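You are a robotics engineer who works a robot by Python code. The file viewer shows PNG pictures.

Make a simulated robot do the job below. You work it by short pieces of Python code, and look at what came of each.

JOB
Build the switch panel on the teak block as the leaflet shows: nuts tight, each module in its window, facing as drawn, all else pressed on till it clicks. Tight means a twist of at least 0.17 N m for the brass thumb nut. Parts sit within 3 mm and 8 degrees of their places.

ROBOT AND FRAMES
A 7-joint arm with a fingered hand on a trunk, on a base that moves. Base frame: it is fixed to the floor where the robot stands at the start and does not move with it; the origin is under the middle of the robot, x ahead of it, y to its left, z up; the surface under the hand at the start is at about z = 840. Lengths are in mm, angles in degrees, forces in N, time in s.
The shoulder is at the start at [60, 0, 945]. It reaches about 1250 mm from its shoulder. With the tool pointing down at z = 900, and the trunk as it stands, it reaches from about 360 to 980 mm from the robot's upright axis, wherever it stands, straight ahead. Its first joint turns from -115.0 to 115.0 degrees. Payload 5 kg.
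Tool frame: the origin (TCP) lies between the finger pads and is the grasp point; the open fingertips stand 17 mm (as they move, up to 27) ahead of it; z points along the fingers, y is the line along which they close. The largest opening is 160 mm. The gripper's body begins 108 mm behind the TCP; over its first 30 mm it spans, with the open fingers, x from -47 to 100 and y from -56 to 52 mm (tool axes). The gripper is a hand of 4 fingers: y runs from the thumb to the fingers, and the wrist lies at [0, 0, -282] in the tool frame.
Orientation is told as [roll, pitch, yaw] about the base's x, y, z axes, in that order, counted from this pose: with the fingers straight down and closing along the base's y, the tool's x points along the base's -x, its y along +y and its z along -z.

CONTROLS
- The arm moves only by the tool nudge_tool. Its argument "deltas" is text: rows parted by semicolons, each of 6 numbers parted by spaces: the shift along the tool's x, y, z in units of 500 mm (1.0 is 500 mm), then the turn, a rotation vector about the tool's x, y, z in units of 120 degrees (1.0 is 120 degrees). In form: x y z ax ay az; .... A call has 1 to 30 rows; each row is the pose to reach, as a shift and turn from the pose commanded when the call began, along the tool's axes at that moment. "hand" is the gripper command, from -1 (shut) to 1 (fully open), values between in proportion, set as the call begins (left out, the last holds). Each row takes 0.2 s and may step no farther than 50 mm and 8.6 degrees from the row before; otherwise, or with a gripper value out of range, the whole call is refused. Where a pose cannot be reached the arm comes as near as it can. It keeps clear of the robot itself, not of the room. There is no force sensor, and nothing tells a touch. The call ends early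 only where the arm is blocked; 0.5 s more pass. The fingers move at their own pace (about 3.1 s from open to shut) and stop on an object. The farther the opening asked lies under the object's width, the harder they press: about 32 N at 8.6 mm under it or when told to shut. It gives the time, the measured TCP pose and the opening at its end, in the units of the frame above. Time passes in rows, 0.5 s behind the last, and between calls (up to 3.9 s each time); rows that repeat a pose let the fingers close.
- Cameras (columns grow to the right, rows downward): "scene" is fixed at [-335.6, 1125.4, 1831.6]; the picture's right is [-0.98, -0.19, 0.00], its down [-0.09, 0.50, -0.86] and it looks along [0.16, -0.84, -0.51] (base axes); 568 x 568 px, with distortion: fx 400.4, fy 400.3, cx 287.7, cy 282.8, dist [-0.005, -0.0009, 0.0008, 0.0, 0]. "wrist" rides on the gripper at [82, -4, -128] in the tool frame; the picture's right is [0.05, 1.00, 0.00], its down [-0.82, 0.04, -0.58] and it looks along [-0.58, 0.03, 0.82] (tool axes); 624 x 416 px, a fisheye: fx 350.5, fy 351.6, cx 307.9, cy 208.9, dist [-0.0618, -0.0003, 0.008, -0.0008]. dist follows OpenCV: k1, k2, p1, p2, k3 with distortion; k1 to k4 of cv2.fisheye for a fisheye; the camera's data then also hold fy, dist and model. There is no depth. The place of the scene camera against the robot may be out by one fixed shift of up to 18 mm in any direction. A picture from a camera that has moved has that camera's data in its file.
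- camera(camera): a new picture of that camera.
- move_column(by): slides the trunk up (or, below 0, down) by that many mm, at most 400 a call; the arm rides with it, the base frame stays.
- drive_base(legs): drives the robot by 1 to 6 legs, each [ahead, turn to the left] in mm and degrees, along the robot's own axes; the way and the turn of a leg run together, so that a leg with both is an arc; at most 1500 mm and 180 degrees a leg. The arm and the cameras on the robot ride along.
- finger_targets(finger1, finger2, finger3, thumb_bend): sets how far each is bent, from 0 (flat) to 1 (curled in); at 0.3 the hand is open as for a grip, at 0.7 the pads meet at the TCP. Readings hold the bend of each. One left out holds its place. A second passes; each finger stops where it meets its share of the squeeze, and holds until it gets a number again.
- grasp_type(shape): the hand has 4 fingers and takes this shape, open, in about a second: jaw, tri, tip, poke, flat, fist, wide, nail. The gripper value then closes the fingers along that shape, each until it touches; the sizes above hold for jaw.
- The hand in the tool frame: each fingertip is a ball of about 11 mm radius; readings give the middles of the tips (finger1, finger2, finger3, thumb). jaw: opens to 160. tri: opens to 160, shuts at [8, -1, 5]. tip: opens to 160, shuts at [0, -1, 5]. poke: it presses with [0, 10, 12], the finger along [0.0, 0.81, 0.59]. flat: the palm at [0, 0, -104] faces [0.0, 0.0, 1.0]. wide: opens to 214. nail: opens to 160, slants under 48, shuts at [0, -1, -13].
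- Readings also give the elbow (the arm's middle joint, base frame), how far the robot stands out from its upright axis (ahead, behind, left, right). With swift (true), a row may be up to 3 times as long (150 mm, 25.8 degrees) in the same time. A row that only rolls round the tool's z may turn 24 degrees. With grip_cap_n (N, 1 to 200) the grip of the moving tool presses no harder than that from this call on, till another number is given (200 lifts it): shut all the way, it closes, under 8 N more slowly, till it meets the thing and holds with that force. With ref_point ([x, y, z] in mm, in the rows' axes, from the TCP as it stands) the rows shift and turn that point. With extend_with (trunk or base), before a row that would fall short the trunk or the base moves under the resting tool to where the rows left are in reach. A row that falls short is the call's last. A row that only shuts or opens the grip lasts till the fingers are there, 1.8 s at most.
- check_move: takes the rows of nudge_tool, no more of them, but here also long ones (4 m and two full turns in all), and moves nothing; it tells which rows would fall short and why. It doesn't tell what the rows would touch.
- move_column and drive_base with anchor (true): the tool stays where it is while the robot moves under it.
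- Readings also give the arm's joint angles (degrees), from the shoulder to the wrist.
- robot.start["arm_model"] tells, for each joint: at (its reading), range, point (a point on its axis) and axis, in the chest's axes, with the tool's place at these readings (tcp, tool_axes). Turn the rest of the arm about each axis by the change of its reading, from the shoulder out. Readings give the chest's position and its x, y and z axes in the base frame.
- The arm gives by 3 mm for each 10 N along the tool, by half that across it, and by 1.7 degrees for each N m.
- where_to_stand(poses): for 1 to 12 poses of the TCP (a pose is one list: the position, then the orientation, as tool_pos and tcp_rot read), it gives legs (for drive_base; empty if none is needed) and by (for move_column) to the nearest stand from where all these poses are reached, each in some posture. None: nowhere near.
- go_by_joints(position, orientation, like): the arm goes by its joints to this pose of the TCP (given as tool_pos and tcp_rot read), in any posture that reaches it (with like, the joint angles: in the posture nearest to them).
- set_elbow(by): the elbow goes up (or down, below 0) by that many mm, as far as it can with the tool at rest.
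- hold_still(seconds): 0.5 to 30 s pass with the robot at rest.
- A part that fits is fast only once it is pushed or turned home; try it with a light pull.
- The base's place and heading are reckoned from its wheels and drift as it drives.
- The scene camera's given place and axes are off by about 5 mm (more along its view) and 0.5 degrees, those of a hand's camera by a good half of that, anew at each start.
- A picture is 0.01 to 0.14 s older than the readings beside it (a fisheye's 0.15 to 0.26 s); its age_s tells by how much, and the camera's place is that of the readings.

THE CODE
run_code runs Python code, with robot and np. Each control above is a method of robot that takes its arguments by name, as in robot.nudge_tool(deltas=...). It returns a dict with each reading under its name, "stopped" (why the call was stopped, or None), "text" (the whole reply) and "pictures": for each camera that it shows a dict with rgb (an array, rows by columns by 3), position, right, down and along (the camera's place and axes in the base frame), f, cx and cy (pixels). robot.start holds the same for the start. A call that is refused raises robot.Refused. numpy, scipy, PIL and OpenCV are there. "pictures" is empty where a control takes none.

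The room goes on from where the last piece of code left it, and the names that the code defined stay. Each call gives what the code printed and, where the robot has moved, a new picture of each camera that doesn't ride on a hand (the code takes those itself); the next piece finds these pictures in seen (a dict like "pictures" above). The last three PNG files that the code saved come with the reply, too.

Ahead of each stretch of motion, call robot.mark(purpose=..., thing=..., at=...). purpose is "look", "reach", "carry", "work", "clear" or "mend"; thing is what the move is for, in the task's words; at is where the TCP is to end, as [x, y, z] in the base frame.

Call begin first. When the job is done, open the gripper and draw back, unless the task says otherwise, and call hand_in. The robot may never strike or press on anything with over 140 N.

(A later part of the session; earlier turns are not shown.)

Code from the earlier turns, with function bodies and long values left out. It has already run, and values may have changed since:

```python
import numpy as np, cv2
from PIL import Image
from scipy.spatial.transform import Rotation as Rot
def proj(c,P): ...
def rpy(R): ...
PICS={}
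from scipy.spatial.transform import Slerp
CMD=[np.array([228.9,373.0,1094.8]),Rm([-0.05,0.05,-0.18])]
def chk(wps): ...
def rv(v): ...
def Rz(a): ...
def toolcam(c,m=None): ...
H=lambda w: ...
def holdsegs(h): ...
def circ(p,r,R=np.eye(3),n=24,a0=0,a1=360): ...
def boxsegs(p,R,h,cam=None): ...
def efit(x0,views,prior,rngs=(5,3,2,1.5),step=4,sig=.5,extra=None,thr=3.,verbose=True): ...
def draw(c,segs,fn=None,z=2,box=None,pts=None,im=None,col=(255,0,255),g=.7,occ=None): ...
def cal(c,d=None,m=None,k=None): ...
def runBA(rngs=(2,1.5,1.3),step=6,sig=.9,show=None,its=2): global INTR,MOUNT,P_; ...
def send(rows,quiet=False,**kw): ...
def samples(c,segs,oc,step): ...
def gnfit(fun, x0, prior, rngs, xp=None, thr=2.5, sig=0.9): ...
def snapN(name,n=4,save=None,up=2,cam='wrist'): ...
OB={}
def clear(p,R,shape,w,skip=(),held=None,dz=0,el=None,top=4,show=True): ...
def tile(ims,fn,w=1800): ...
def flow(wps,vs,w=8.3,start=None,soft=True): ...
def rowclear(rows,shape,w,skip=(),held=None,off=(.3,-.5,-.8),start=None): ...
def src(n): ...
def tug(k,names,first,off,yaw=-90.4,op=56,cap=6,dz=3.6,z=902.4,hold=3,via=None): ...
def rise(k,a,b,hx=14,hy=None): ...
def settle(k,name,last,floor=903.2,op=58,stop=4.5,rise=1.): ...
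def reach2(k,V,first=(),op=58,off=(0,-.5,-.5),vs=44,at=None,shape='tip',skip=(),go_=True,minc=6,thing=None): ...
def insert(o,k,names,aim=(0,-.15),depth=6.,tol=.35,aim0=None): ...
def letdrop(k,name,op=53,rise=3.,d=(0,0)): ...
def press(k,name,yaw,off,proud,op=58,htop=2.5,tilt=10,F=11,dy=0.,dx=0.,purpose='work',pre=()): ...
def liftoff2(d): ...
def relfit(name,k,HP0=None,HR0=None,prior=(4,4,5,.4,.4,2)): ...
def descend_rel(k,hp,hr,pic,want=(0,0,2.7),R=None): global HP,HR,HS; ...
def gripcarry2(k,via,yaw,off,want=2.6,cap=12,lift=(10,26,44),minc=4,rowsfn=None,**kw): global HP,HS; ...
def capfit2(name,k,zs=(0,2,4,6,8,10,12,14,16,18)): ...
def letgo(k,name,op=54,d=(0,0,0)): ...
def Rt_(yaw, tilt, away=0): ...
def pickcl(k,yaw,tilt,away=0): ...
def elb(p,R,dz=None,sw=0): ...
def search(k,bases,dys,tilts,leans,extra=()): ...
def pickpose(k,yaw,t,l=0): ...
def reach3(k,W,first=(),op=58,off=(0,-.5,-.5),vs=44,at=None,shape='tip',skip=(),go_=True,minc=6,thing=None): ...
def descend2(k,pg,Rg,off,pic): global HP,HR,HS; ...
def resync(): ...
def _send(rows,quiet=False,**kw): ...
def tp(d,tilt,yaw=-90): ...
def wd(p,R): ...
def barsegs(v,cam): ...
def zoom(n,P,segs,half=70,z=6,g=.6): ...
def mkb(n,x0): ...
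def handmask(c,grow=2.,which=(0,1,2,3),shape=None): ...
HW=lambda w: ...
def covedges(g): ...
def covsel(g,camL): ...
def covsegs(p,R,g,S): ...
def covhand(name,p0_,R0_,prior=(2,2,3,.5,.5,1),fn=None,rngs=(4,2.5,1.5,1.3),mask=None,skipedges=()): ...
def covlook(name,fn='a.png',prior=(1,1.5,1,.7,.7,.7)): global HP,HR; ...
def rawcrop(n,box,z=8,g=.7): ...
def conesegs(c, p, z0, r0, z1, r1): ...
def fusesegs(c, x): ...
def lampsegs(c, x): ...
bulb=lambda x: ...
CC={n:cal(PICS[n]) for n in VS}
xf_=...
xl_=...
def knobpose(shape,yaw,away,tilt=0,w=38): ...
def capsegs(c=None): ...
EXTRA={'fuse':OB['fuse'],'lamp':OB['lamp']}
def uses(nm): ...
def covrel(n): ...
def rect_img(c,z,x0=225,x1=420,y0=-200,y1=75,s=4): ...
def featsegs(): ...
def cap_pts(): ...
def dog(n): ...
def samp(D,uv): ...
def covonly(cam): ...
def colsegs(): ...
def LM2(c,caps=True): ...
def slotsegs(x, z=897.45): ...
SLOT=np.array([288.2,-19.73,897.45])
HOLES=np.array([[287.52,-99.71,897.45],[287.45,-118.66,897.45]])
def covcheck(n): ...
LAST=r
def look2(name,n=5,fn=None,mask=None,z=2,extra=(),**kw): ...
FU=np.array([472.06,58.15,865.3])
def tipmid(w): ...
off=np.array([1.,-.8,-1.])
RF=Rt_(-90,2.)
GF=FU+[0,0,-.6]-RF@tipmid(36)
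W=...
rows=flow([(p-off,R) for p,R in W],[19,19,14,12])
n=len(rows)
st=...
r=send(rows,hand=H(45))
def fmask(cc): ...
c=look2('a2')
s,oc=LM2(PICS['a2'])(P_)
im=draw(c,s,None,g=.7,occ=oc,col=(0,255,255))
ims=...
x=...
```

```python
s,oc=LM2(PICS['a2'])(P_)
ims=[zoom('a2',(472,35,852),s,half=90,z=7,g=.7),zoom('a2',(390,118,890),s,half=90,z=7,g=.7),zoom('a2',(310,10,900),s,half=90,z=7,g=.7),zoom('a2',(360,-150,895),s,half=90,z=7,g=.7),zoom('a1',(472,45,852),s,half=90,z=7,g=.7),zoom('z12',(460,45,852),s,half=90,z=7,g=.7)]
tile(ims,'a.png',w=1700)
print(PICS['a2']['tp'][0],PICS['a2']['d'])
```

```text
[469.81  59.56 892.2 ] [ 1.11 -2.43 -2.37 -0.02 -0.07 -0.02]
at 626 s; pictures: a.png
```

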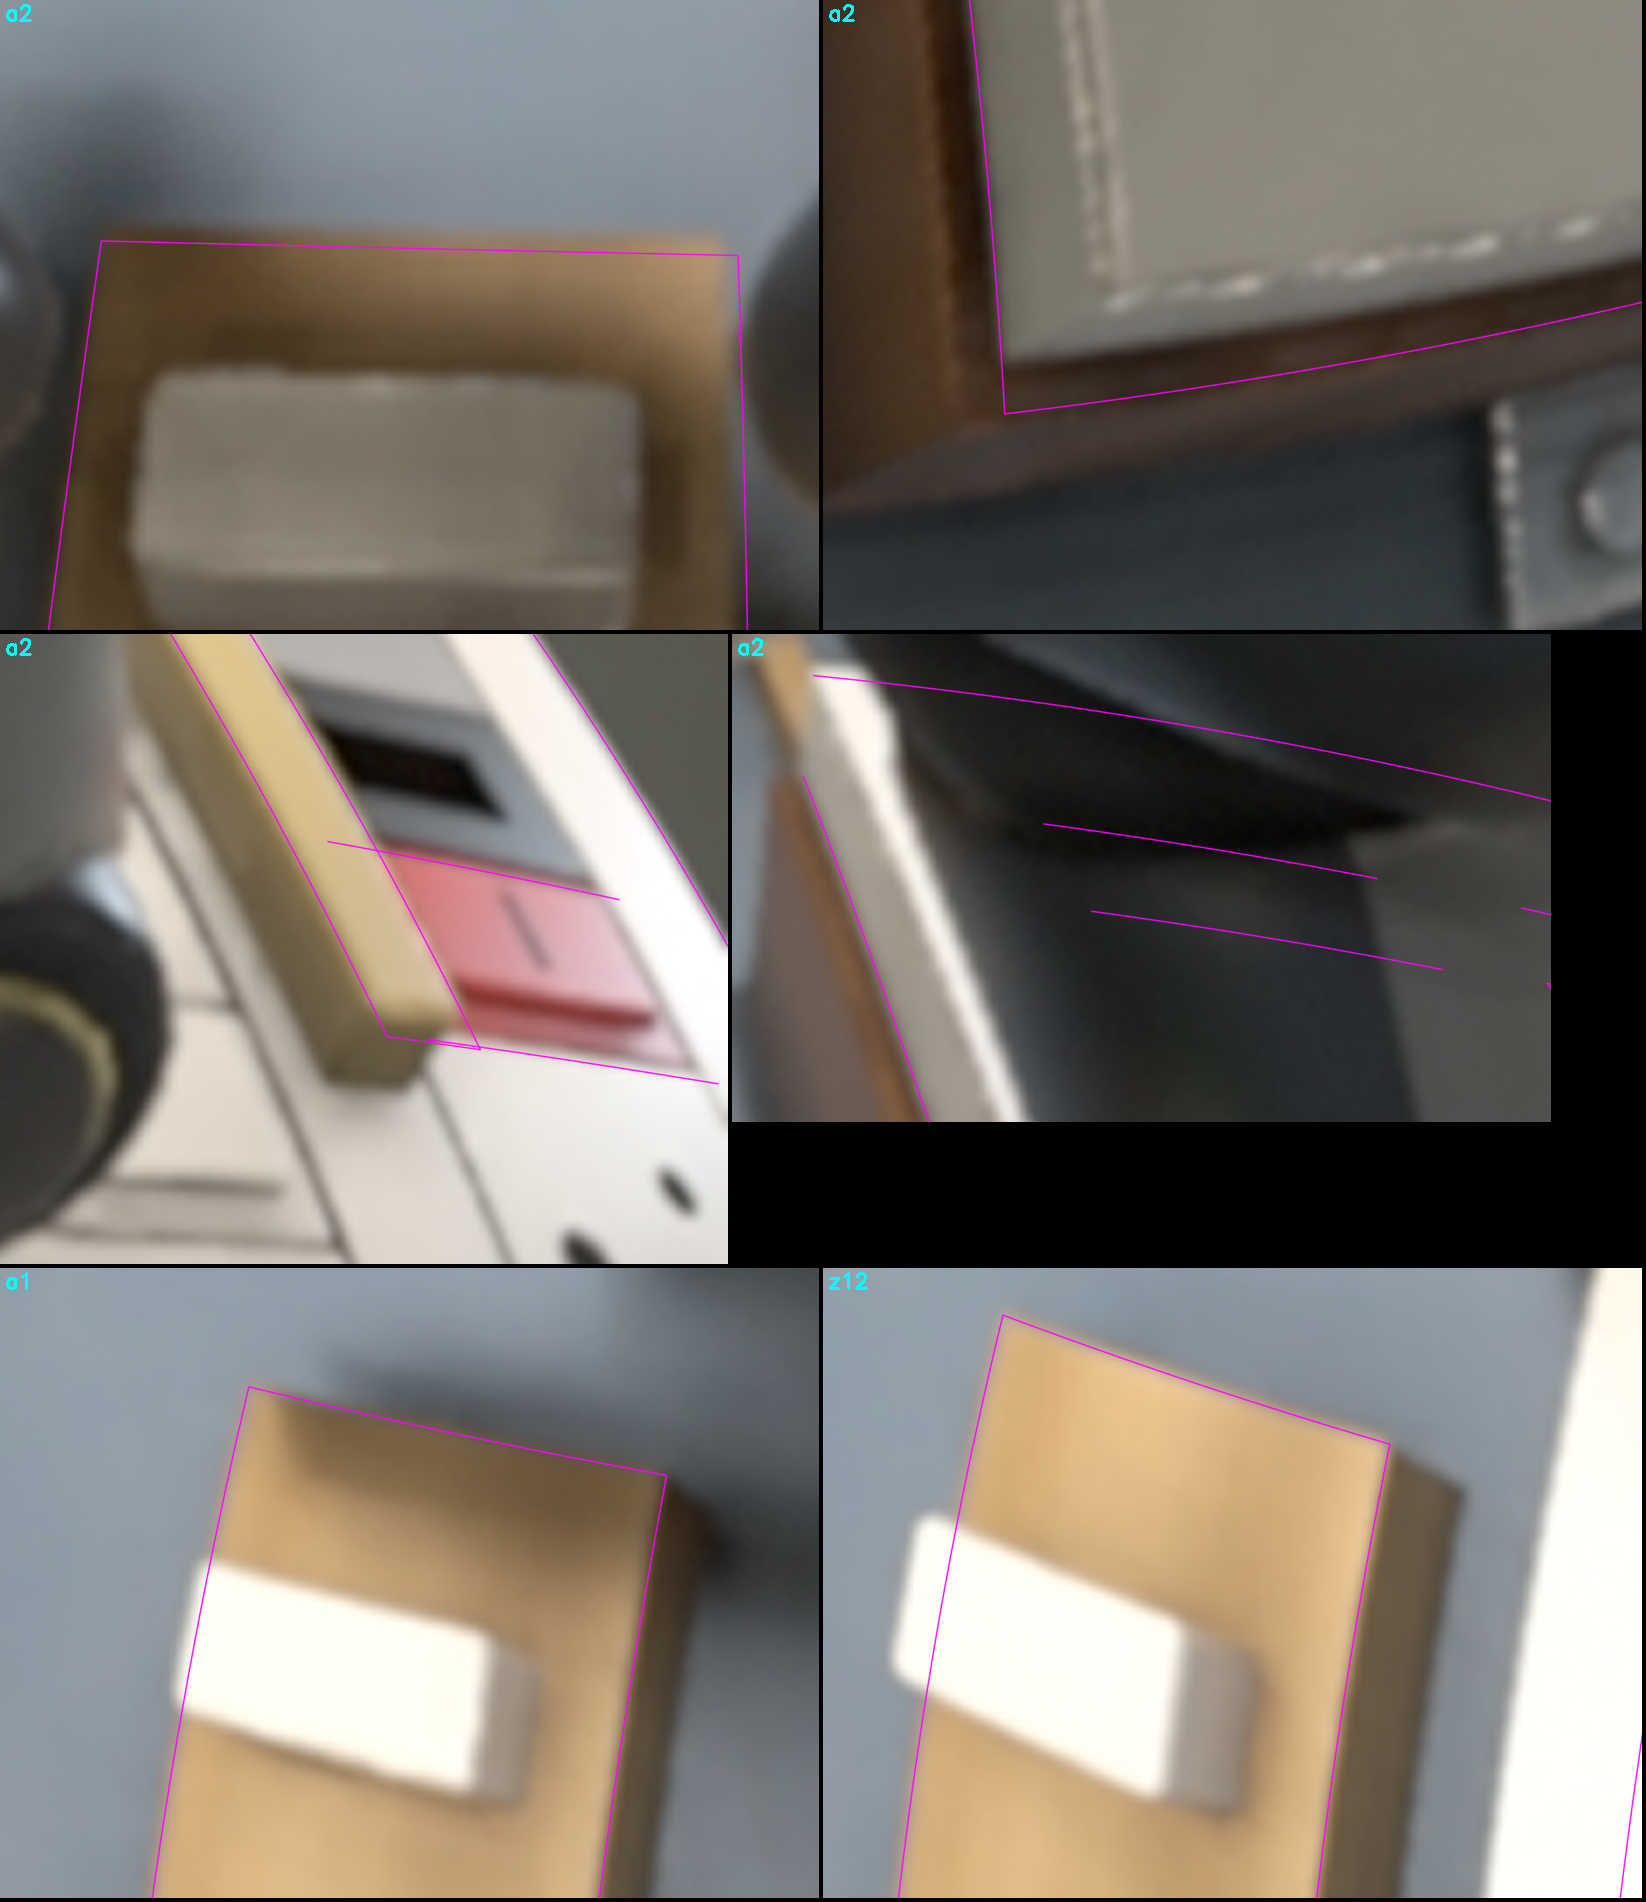

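```python
STILL={'fuse':True,'lamp':True}
def LM2(c,caps=True):
    def g(P):
        c0=cal(c,np.zeros(6)); cam=c0['position']
        s=holdsegs(P['hold'])+[((P['tab'][1],-510,P['tab'][4]),(P['tab'][1],150,P['tab'][4]))]+covonly(cam)+(colsegs() if caps else [])
        if STILL['fuse']: s+=fusesegs(c0,xf_)
        if STILL.get('slot',True): s+=slotsegs([SLOT[0],SLOT[1],27.1,10.9])
        for h in HOLES: s+=circ(h,2.43,n=6)
        oc=[OB['leaf'],(np.array([321.8,-31.9,858]),np.eye(3),np.array([76,150,19.])),(OB['cover'][0],OB['cover'][1],OB['cover'][2]-[.5,.5,1.]),(OB['bar'][0],OB['bar'][1],OB['bar'][2]-[.6,.6,.6])]+list(EXTRA.values())
        return s,oc
    return g
EXTRA['fuse']=(OB['fuse'][0],np.eye(3),OB['fuse'][2]-.5)
def locate2(c,f,mask=None,prior=[1.5]*3+[.1]*3,step=2.5,quiet=False):
    if mask is not None: c['mask']=mask
    s,oc=f(P_); P,T=samples(cal(c,np.zeros(6)),s,oc,step); O=[]
    for st in [(a,b,z) for a in(-1.5,1.5) for b in(-3,-1,1,3) for z in(-2,0.5)]:
        O.append(gnfit(lambda x:(cal(c,x),P,T),np.r_[st,0,0,0],prior,(3.5,2.2,1.5,1.3)))
    O.sort(key=lambda o:-o[2]); best=O[0]; alt=[o for o in O if np.abs(o[0][:3]-best[0][:3]).max()>.7]
    x=best[0]; c['d']=x; c['true']=(c['tp'][0]+x[:3],rv(x[3:])@c['tp'][1])
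    if not quiet: print('vis-cmd',c['true'][0]-c['cmd'][0],np.degrees(Rot.from_matrix(c['true'][1]@c['cmd'][1].T).as_rotvec()),'score %.0f/%d %.2f'%best[2:],'next',(np.round(alt[0][0][:3]-x[:3],1),round(alt[0][2])) if alt else None)
    return cal(c)
def look2(name,n=5,fn=None,mask=None,z=2,extra=(),**kw):
    cc=snapN(name,n); cc['shape']=LAST['shape']; m=handmask(cc) if mask is None else mask(cc); c=locate2(cc,LM2(cc),mask=m,**kw); print('true',cc['true'][0],rpy(cc['true'][1]))
    if fn: s,oc=LM2(cc)(P_); im=draw(c,s,None,z=z,g=.7,occ=oc,col=(0,255,255)); draw(c,list(extra),fn,z=z,im=im)
    return c
cc=PICS['a2']; c=locate2(cc,LM2(cc),mask=handmask(cc)); print(cc['true'][0])
x,sd=efit(xf_,[lambda x:(c,fusesegs(c,x))],[2,2,2,.05,.05,.05,.05],rngs=(3,2,1.5),step=1.5); print(x)
s,oc=LM2(cc)(P_); im=draw(c,s,None,g=.7,occ=oc,col=(0,255,255),z=3); draw(c,lampsegs(c,xl_),'a.png',im=im,z=3,box=(400,200,1248,832))
```

```text
vis-cmd [ 0.45 -0.04 -1.29] [-0.    0.15  0.05] score 378/473 0.24 next (array([-0.1, -1.9, -0.2]), 370)
[471.01  58.91 890.  ]
n,med|r| [(86, 0.21)]
[472.5   57.98   0.19  35.53  15.59 865.32 853.49]
at 626 s; pictures: a.png
```

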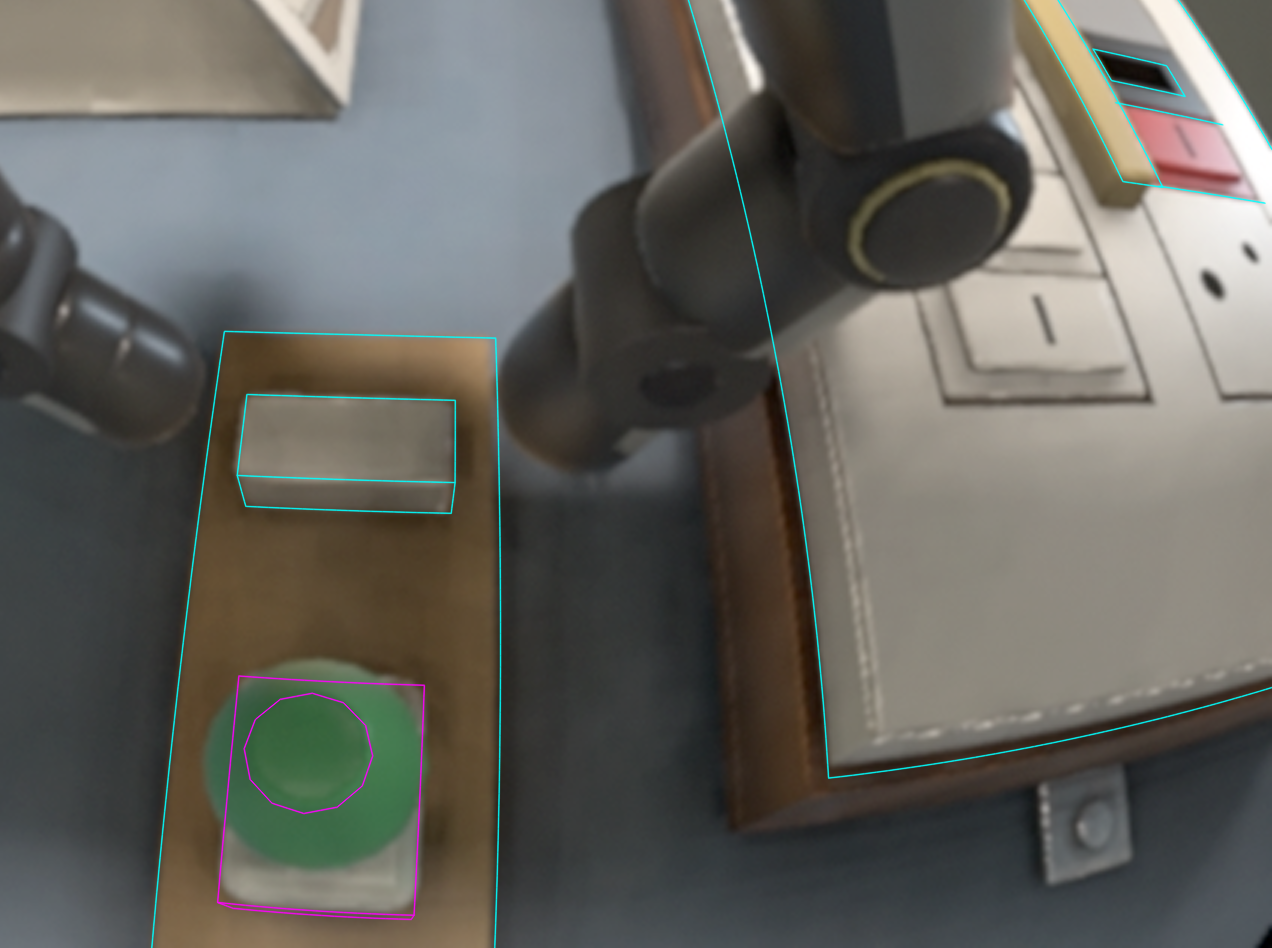

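```python
FU=np.array([472.4,58.0,865.3]); GF=FU+[0,0,-.6]-RF@tipmid(36)
off=PICS['a2']['true'][0]-CMD[0]
rows=flow([(GF-off,RF)],7)
r=send(rows)
c=look2('a3'); x,sd=efit(xf_,[lambda x:(c,fusesegs(c,x))],[2,2,2,.05,.05,.05,.05],rngs=(3,2,1.5),step=1.5); print(x)
pt,Rt=PICS['a3']['true']; print('tips',[np.round(pt+Rt@np.array(r['fingertips'][i]),1) for i in(1,3)])
draw(c,fusesegs(c,x),'a.png',z=3,box=(300,200,1100,700))
```

```text
t 627.3 pos [470.3, 58.3, 871.4] rot [1.8, 0.1, -90.1] err [-1.2  0.3 -0.2] [ 0.1  0.2 -0.1] w 45.0 stop None
frames off [3.2 0.5 1.6 0.8 0.7]
vis-cmd [-0.73 -0.25 -2.26] [ 0.05  0.14 -0.07] score 320/427 0.25 next (array([-0.1, -2.1, -0.1]), 318)
true [470.73  57.79 869.32] [  1.86   0.05 -90.07]
n,med|r| [(80, 0.39)]
[472.49  57.97  -0.4   35.52  15.56 865.29 853.51]
tips [array([502.7,  58.4, 864.1]), array([436.4,  57.4, 864.7])]
at 627 s; pictures: scene, a.png
```

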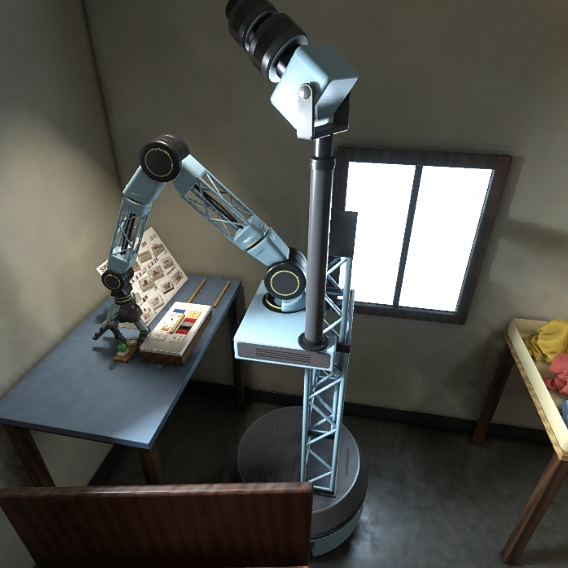

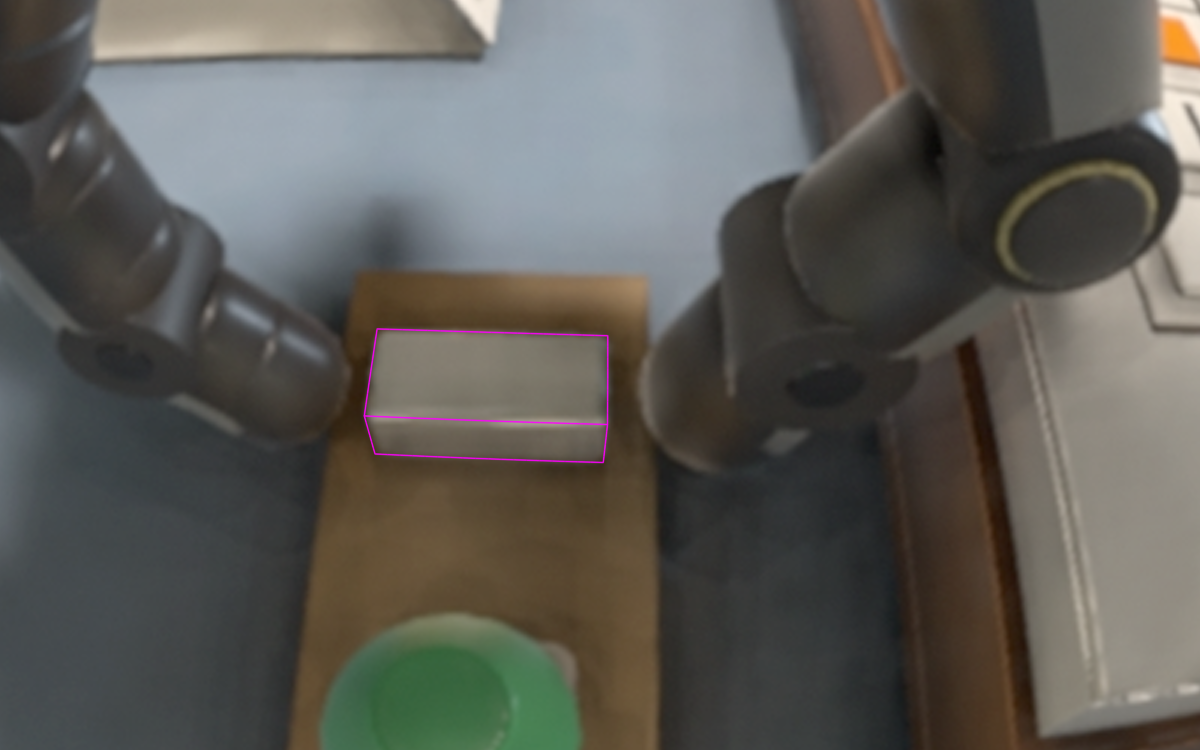

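```python
p,R=CMD[0].copy(),CMD[1].copy(); off=np.array([.2,-.5,-1.3])
g=p+[1.,0.2,0.]
# head top centre in the tool, as it will be held
pt,Rt=PICS['a3']['true']; FH=Rt.T@(np.array([472.49,57.97,865.3])-(pt+[1,.2,0])); FR=Rt.T@Rz(0); print(FH)
RP=Rz(-.35)@FR.T
hov=SLOT+[0,0,27+12]-RP@FH
lift=[(g,R)]*4+[(g+[0,0,z],R) for z in(2,7,15,26,40)]
W=[(g+off+[-6,-3,66],R),(np.array([425,38,952.]),R),(np.array([320,-8,952.]),RP),(hov+[4,2,6],RP),(hov,RP)]
rows=flow([(q-off,Rq) for q,Rq in W],[18,26,32,22,12],start=lift[-1])
FS=np.array([np.r_[FH+FR@[a,0,z],r_] for a in(-10,0,10) for z,r_ in((-6,9),(-22,6))])
rowclear(rows,'tipc',36,held=FS,off=off,start=lift[-1],skip=('fuse',)); chk(lift+rows)
robot.mark(purpose='carry',thing='white fuse carrier',at=[round(float(v)) for v in hov-[0,0,14]])
r=send(lift+rows,hand=H(25),grip_cap_n=10); print(r['fingertips'])
STILL['fuse']=False; EXTRA.pop('fuse'); OB.pop('fuse')
cc=snapN('a4',6); cc['shape']='tip'; tc=toolcam(cc)
def fusein(p,R,cam,L=14.5,sx=26.5,sy=9.6,hh=12.):
    return boxsegs(p+R@[0,0,-hh/2],R,[17.77,7.8,hh/2],cam),boxsegs(p+R@[0,0,-hh-L/2],R,[sx/2,sy/2,L/2],cam)
a,b=fusein(FH,FR,tc['position']); draw(tc,a+b,'a.png',z=3,box=(200,100,1100,800))
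```

```text
[-0.02  0.63  4.04]
rows 11 least clearance 10.4 ('held', 'bar') at [305. -13. 949.]
every row is in reach
fingertips at the last pose, as now bent (base frame): [[412.0, 10.0, 961.0], [319.0, -19.0, 937.0], [409.0, -50.0, 960.0], [252.0, -19.0, 937.0]]
t 631.5 pos [288.5, -19.5, 941.7] rot [1.8, 0.1, -90.1] err [ 1.3 -0.3 -0.1] [0.  0.1 0.3] w 32.4 stop None
[[29.8, 94.6, 3.7], [0.2, 25.8, 6.2], [-29.8, 94.9, 4.1], [0.1, -27.7, 4.2]]
frames off [6.7 1.2 0.5 3.5 0.5 7.7]
at 632 s; pictures: scene, a.png
```

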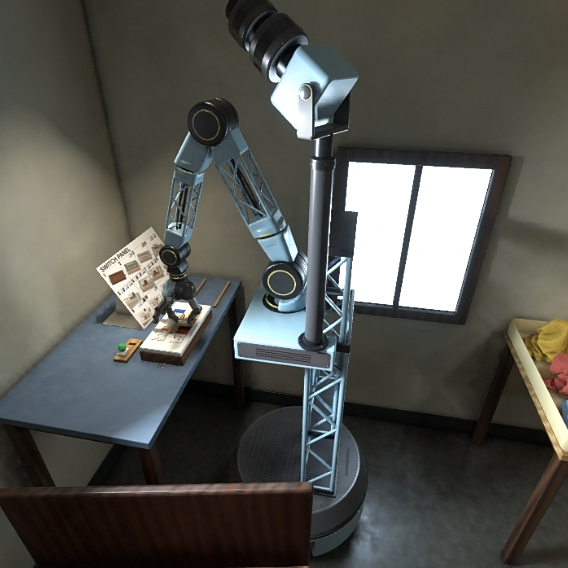

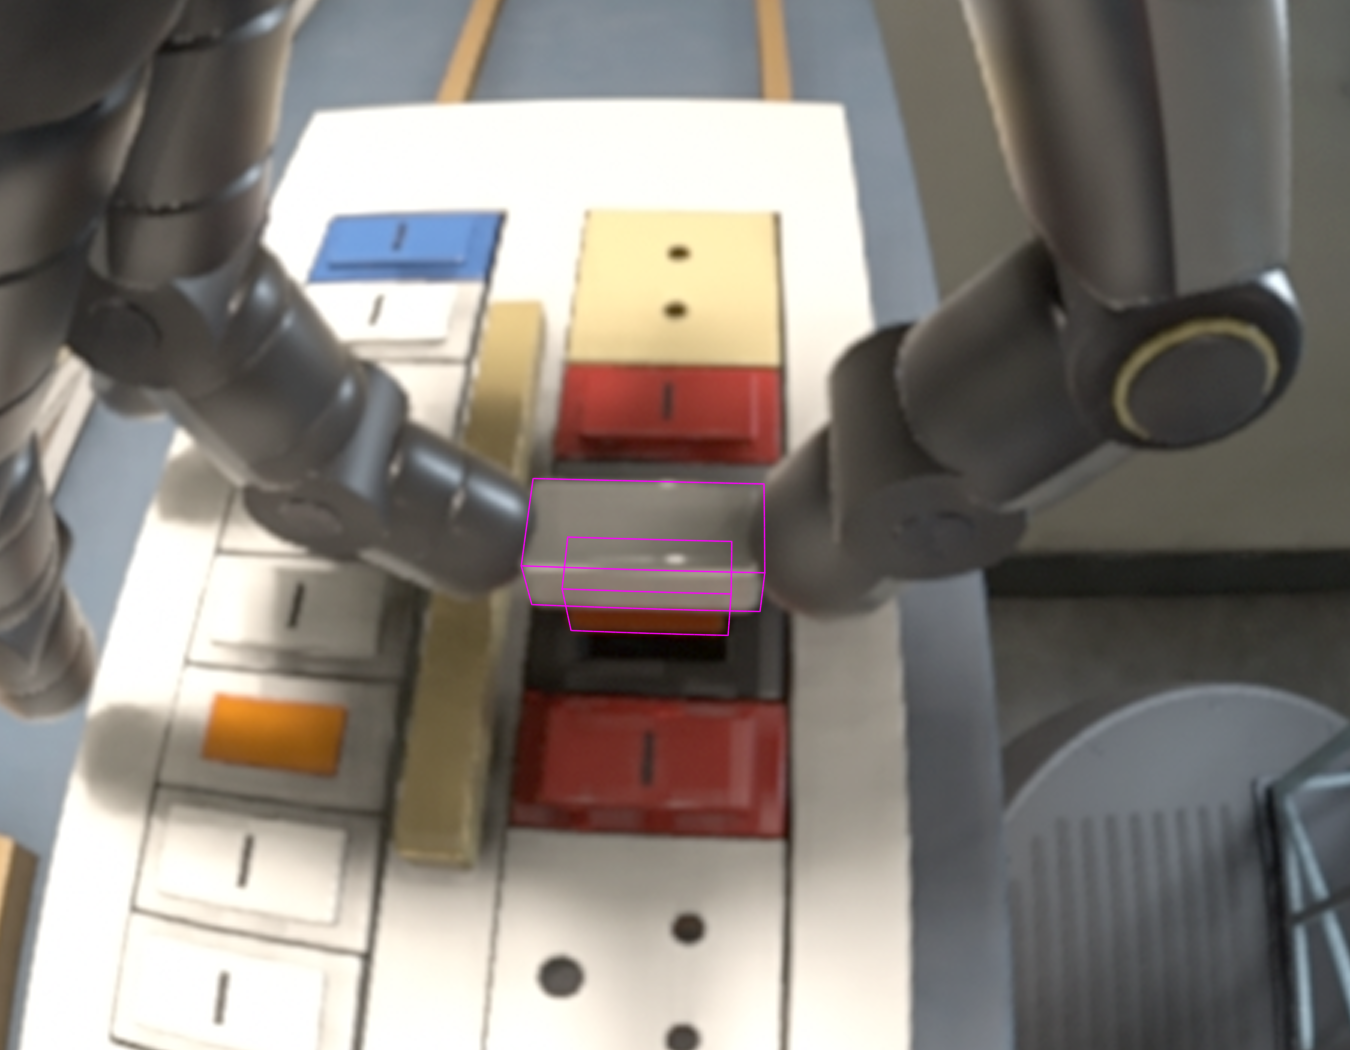

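```python
def fusevis(tc,p,R,L=14.5,sx=26.5,sy=9.6,hh=12.):
    a,b=fusein(p,R,tc['position'],L,sx,sy,hh); return a,b
def fusemask(cc,p,R):
    tc=toolcam(cc); m=handmask(cc).astype(np.uint8)
    for hz,h in((-6,(19.5,9.5,7)),(-19.3,(14.5,6,8.5))):
        Q=np.array([p+R@[a*h[0],b*h[1],hz+c_*h[2]] for a in(-1,1) for b in(-1,1) for c_ in(-1,1)]); cv2.fillConvexPoly(m,cv2.convexHull(proj(tc,Q).round().astype(np.int32)),1)
    return m>0
def fusehand(name,prior=(.6,.6,.3,1.5,1,1.5),fn=None):
    cc=PICS[name]; cc['mask']=handmask(cc,grow=0); cal(cc); tc=toolcam(cc)
    def f(x):
        p=FH+x[:3]; R=FR@rv(x[3:6]); a,b=fusevis(tc,p,R,x[6],x[7]); return tc,a+b,[(p+R@[0,0,-6],R,np.array([17.5,7.5,5.7]))]
    x,sd=efit(np.r_[np.zeros(6),FST],[f],list(prior)+[1.,1.],rngs=(2.5,1.5,1.3),step=1,thr=1.5); print('in hand',x,'sd',sd)
    if fn:
        _,s,oc=f(x); draw(tc,s,fn,z=10,occ=oc,box=(500,380,760,580))
    return FH+x[:3],FR@rv(x[3:6]),x[6:]
FST=np.array([14.5,26.5])
FH1,FR1,st=fusehand('a4',fn='a.png')
cc=PICS['a4']; c=locate2(cc,LM2(cc),mask=fusemask(cc,FH1,FR1)); pt,Rt=cc['true']
def fuserel(name,FH1,FR1):
    pt,Rt=PICS[name]['true']; R=Rt@FR1; tip=pt+Rt@FH1+R@[0,0,-12-FST[0]]; a=np.degrees(Rot.from_matrix(R@Rz(-.35).T).as_rotvec()); print('stem tip - slot',tip-SLOT,'angles',a); return tip-SLOT,a
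fuserel('a4',FH1,FR1)
s,oc=LM2(cc)(P_); draw(c,s,'b.png',g=.7,occ=oc,col=(0,255,255),z=3,box=(200,100,1100,800))
```

```text
n,med|r| [(146, 0.16)]
in hand [-0.24  0.68  0.19  1.47  0.71  0.08 13.27 25.42] sd [0.15 0.09 0.24 0.4  0.36 0.29 0.27 0.15]
vis-cmd [ 0.94 -0.14 -3.12] [ 0.25 -0.13  0.3 ] score 388/494 0.23 next (array([-0. , -1.5, -0.1]), 256)
stem tip - slot [ 1.16  0.94 10.52] angles [1.73 0.58 0.38]
at 632 s; pictures: a.png, b.png
```

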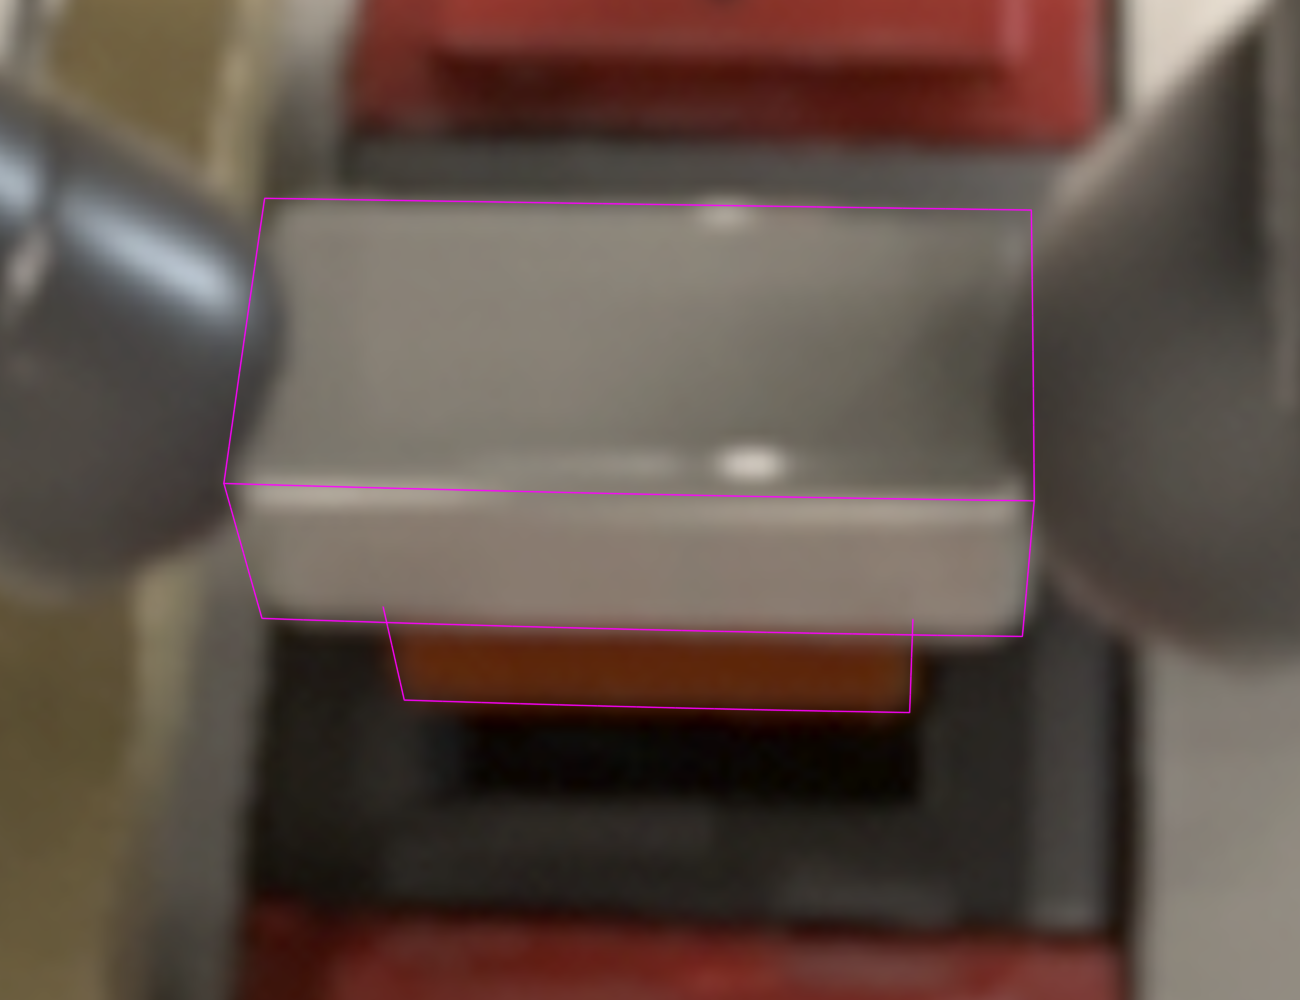

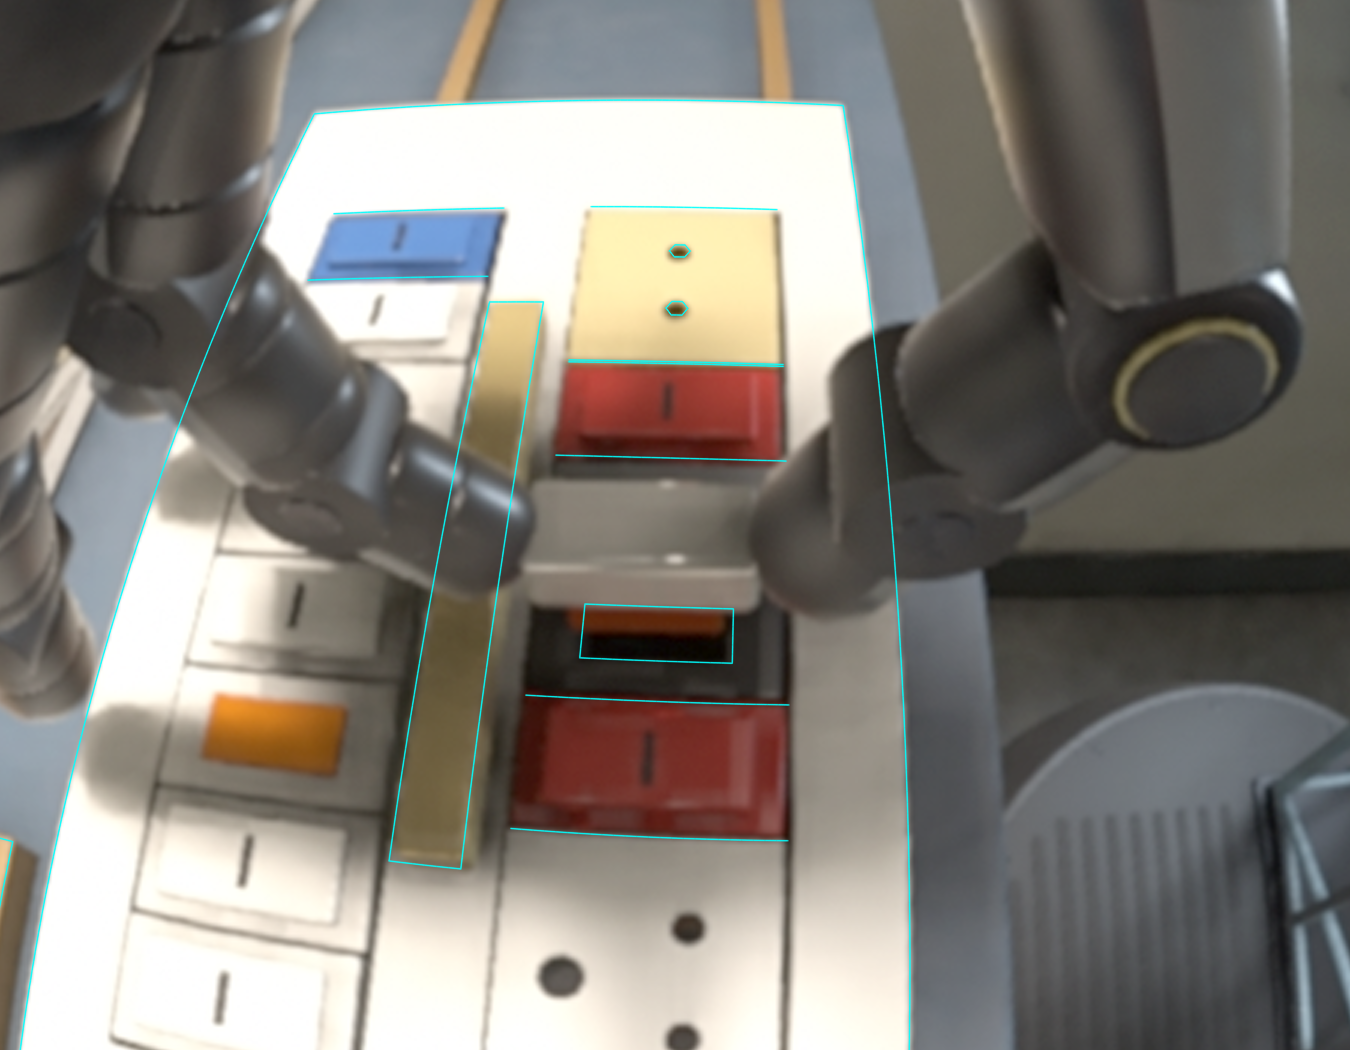

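```python
FST[:]=[14.,26.]
FH=FH1.copy(); FR=FR@rv([.8,.4,0])
d,a=fuserel('a4',FH,FR)
p,R=CMD[0].copy(),CMD[1].copy()
Rn=rv([-.5*a[0],0,-a[2]*.8])@R; tipT=FH+FR@[0,0,-26]
g=p+R@tipT-Rn@tipT-d+[0,0,2.2]
r=send(flow([(g,Rn)],4.))
def fuselook(name):
    cc=snapN(name,6); cc['shape']='tip'; FH1,FR1,st=fusehand(name,prior=(.5,.5,.3,1.,1,1.))
    c=locate2(cc,LM2(cc),mask=fusemask(cc,FH1,FR1)); d,a=fuserel(name,FH1,FR1); pt,Rt=cc['true']
    A,B=fusein(pt+Rt@FH1,Rt@FR1,c['position'],FST[0],FST[1],10.); oc=[(pt+Rt@FH1-[0,0,6],Rt@FR1,np.array([17.5,7.5,5.7]))]
    im=draw(c,slotsegs([SLOT[0],SLOT[1],27.1,10.9]),None,z=10,col=(0,255,255),g=.5,occ=oc); i1=draw(c,A+B,None,z=10,im=im,occ=oc,box=(530,400,730,560)); i0=draw(c,[],None,z=10,g=.45,box=(530,400,730,560))
    tile([i1,i0],'a.png',w=2100); print('finger centre',pt+Rt@np.array(cc['fingertips'][1])); return d,a
d,a=fuselook('a5')
```

```text
stem tip - slot [ 1.31  0.62 11.02] angles [1.05 0.27 0.3 ]
t 632.9 pos [286.1, -19.7, 933.4] rot [1.9, -0.5, -90.6] err [ 0.2 -0.2  0.4] [-0.  -0.   0.1] w 32.4 stop None
frames off [0.5 9.1 2.4 0.5 1.6 5.6]
n,med|r| [(143, 0.23)]
in hand [-0.07 -0.04  0.03  0.7   0.74 -0.1  13.42 25.37] sd [0.15 0.09 0.23 0.38 0.37 0.29 0.26 0.17]
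vis-cmd [ 0.1  -0.53 -1.95] [ 0.27 -0.17  0.05] score 359/468 0.28 next (array([-0. ,  1.3, -0.1]), 297)
stem tip - slot [-1.18 -0.13  3.35] angles [ 1.26  0.96 -0.28]
finger centre [312.04 -20.17 925.71]
at 633 s; pictures: scene
```

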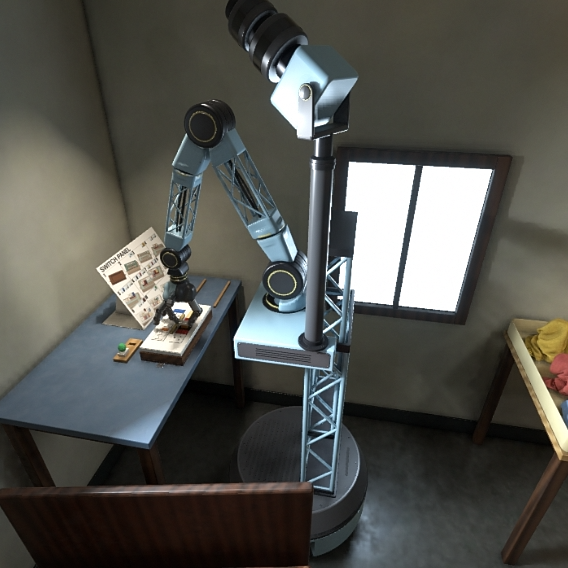

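```python
im=Image.open('a.png'); im.resize((1800,int(im.size[1]*1800/im.size[0]))).save('b.png')
```

```text
at 633 s; pictures: b.png
```

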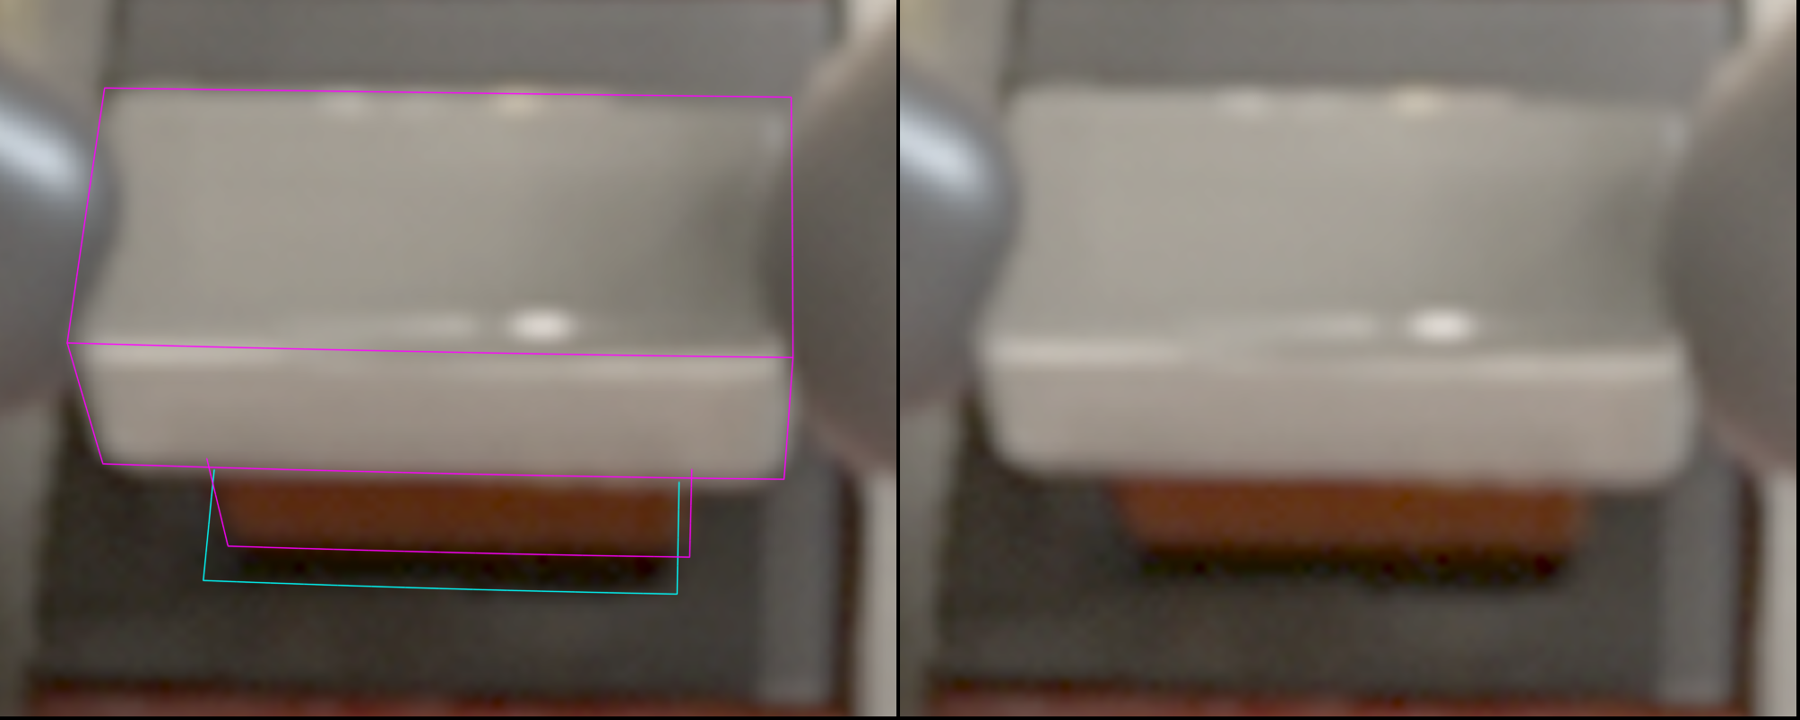

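```python
p,R=CMD[0].copy(),CMD[1].copy()
Rn=rv([-.5,-2.7,0.2])@R; tipT=FH+FR@[0,0,-26]
g=p+R@tipT-Rn@tipT+[1.15,0.1,-2.4]
r=send([((p+g)/2+[0,0,.6],Slerp([0,1],Rot.from_matrix([R,Rn]))(.6).as_matrix()),(g,Rn),(g,Rn)])
_t=tile
def tile(ims,fn,w=1800):
    _t(ims,fn,w); im=Image.open(fn); s=1950/max(im.size)
    if s<1: im.resize((int(im.size[0]*s),int(im.size[1]*s)),Image.LANCZOS).save(fn)
tile_base=_t
def tile(ims,fn,w=1800):
    tile_base(ims,fn,w); im=Image.open(fn); s=1950/max(im.size)
    if s<1: im.resize((int(im.size[0]*s),int(im.size[1]*s)),Image.LANCZOS).save(fn)
d,a=fuselook('a6')
```

```text
t 633.8 pos [285.2, -19.7, 931.0] rot [4.7, -0.9, -90.6] err [-0.5 -0.5  0.5] [ 0.  -0.1 -0.1] w 32.4 stop None
frames off [4.  4.2 0.5 6.5 0.5 0.6]
n,med|r| [(148, 0.24)]
in hand [-0.25 -0.14  0.2   1.56  0.51 -0.13 12.39 25.48] sd [0.14 0.09 0.23 0.36 0.37 0.29 0.24 0.15]
vis-cmd [-0.09 -0.64 -2.66] [ 0.27 -0.18 -0.11] score 376/481 0.28 next (array([-0. , -4.3,  0. ]), 207)
stem tip - slot [-0.2   0.06  0.05] angles [ 1.61 -1.99 -0.25]
finger centre [311.8  -19.95 923.75]
at 634 s; pictures: scene, a.png
```

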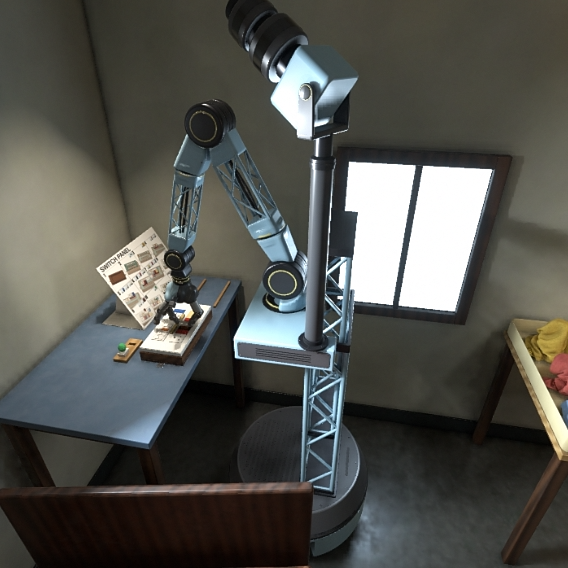

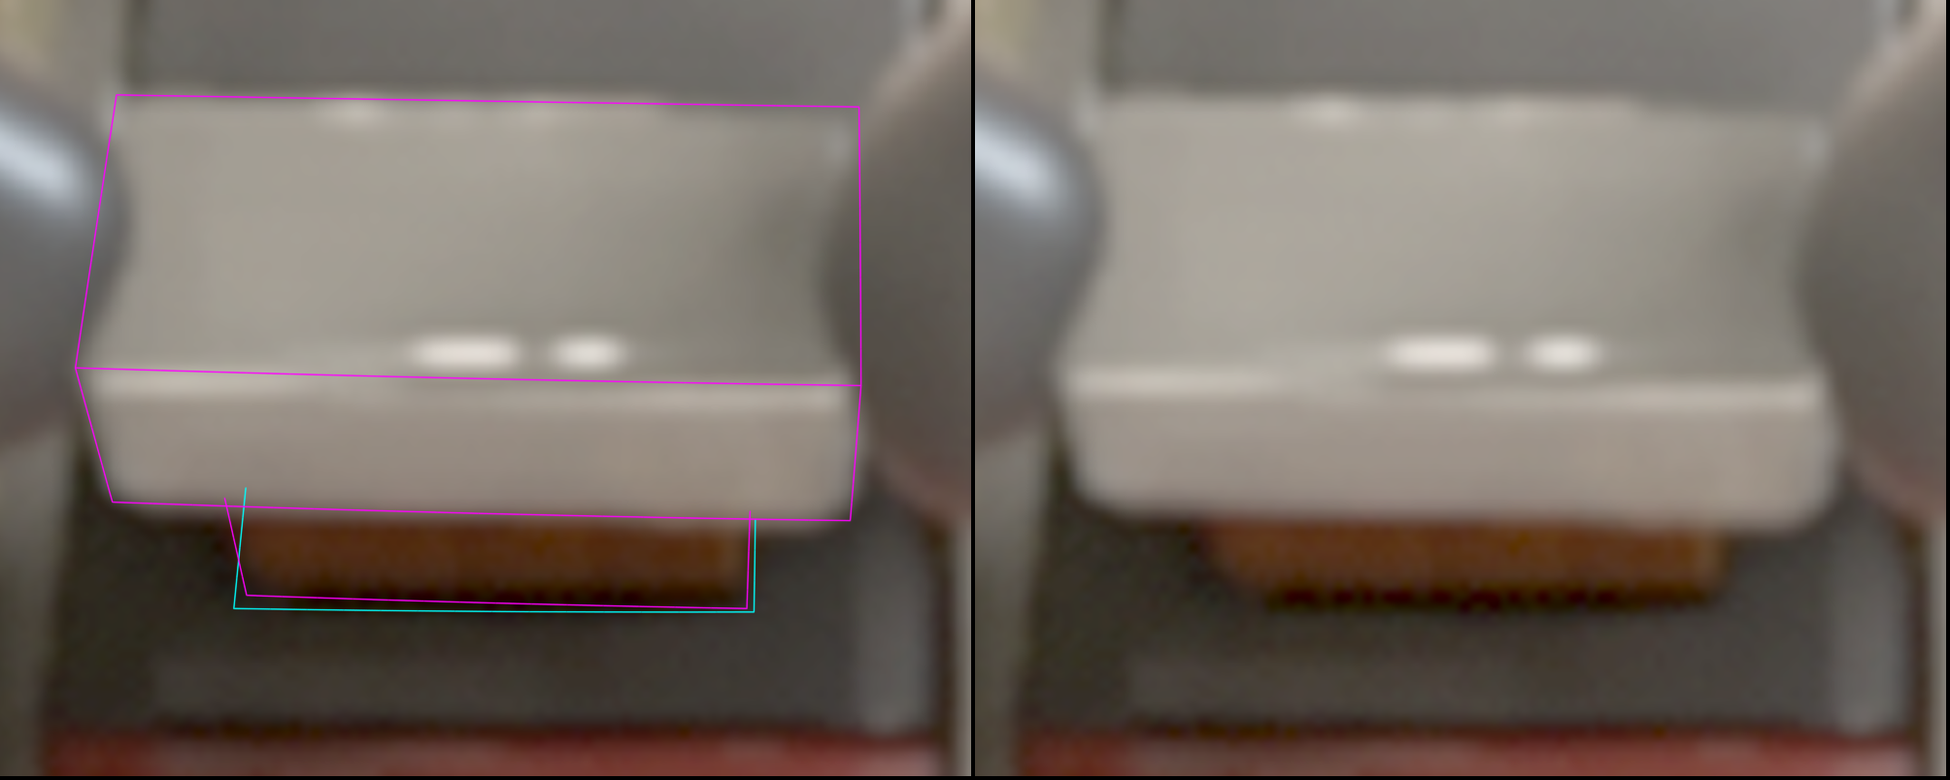

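```python
p,R=CMD[0].copy(),CMD[1].copy()
r=send([(p+[.2,.1,-1.5],R),(p+[.25,.15,-3.0],R),(p+[.25,.15,-3.0],R)])
d,a=fuselook('a7'); print(r['fingertips'])
```

```text
t 634.5 pos [285.1, -19.6, 928.7] rot [4.7, -0.9, -90.6] err [-0.8 -0.6  1.2] [ 0.  -0.1 -0.1] w 32.4 stop None
frames off [2.6 1.9 2.4 7.2 6.2 1.8]
n,med|r| [(139, 0.25)]
in hand [-0.16 -0.16  0.23  2.22 -0.17 -0.15 11.77 25.94] sd [0.14 0.09 0.23 0.37 0.38 0.29 0.24 0.16]
vis-cmd [-0.59 -0.77 -1.64] [ 0.27 -0.17 -0.12] score 365/470 0.29 next (array([-0.1, -0.9, -0.3]), 316)
stem tip - slot [-0.16  0.46 -1.93] angles [ 2.27 -2.66 -0.27]
finger centre [311.55 -19.94 921.76]
[[29.8, 94.6, 3.7], [0.2, 25.8, 6.2], [-29.8, 94.9, 4.1], [0.1, -27.7, 4.2]]
at 635 s; pictures: scene, a.png
```

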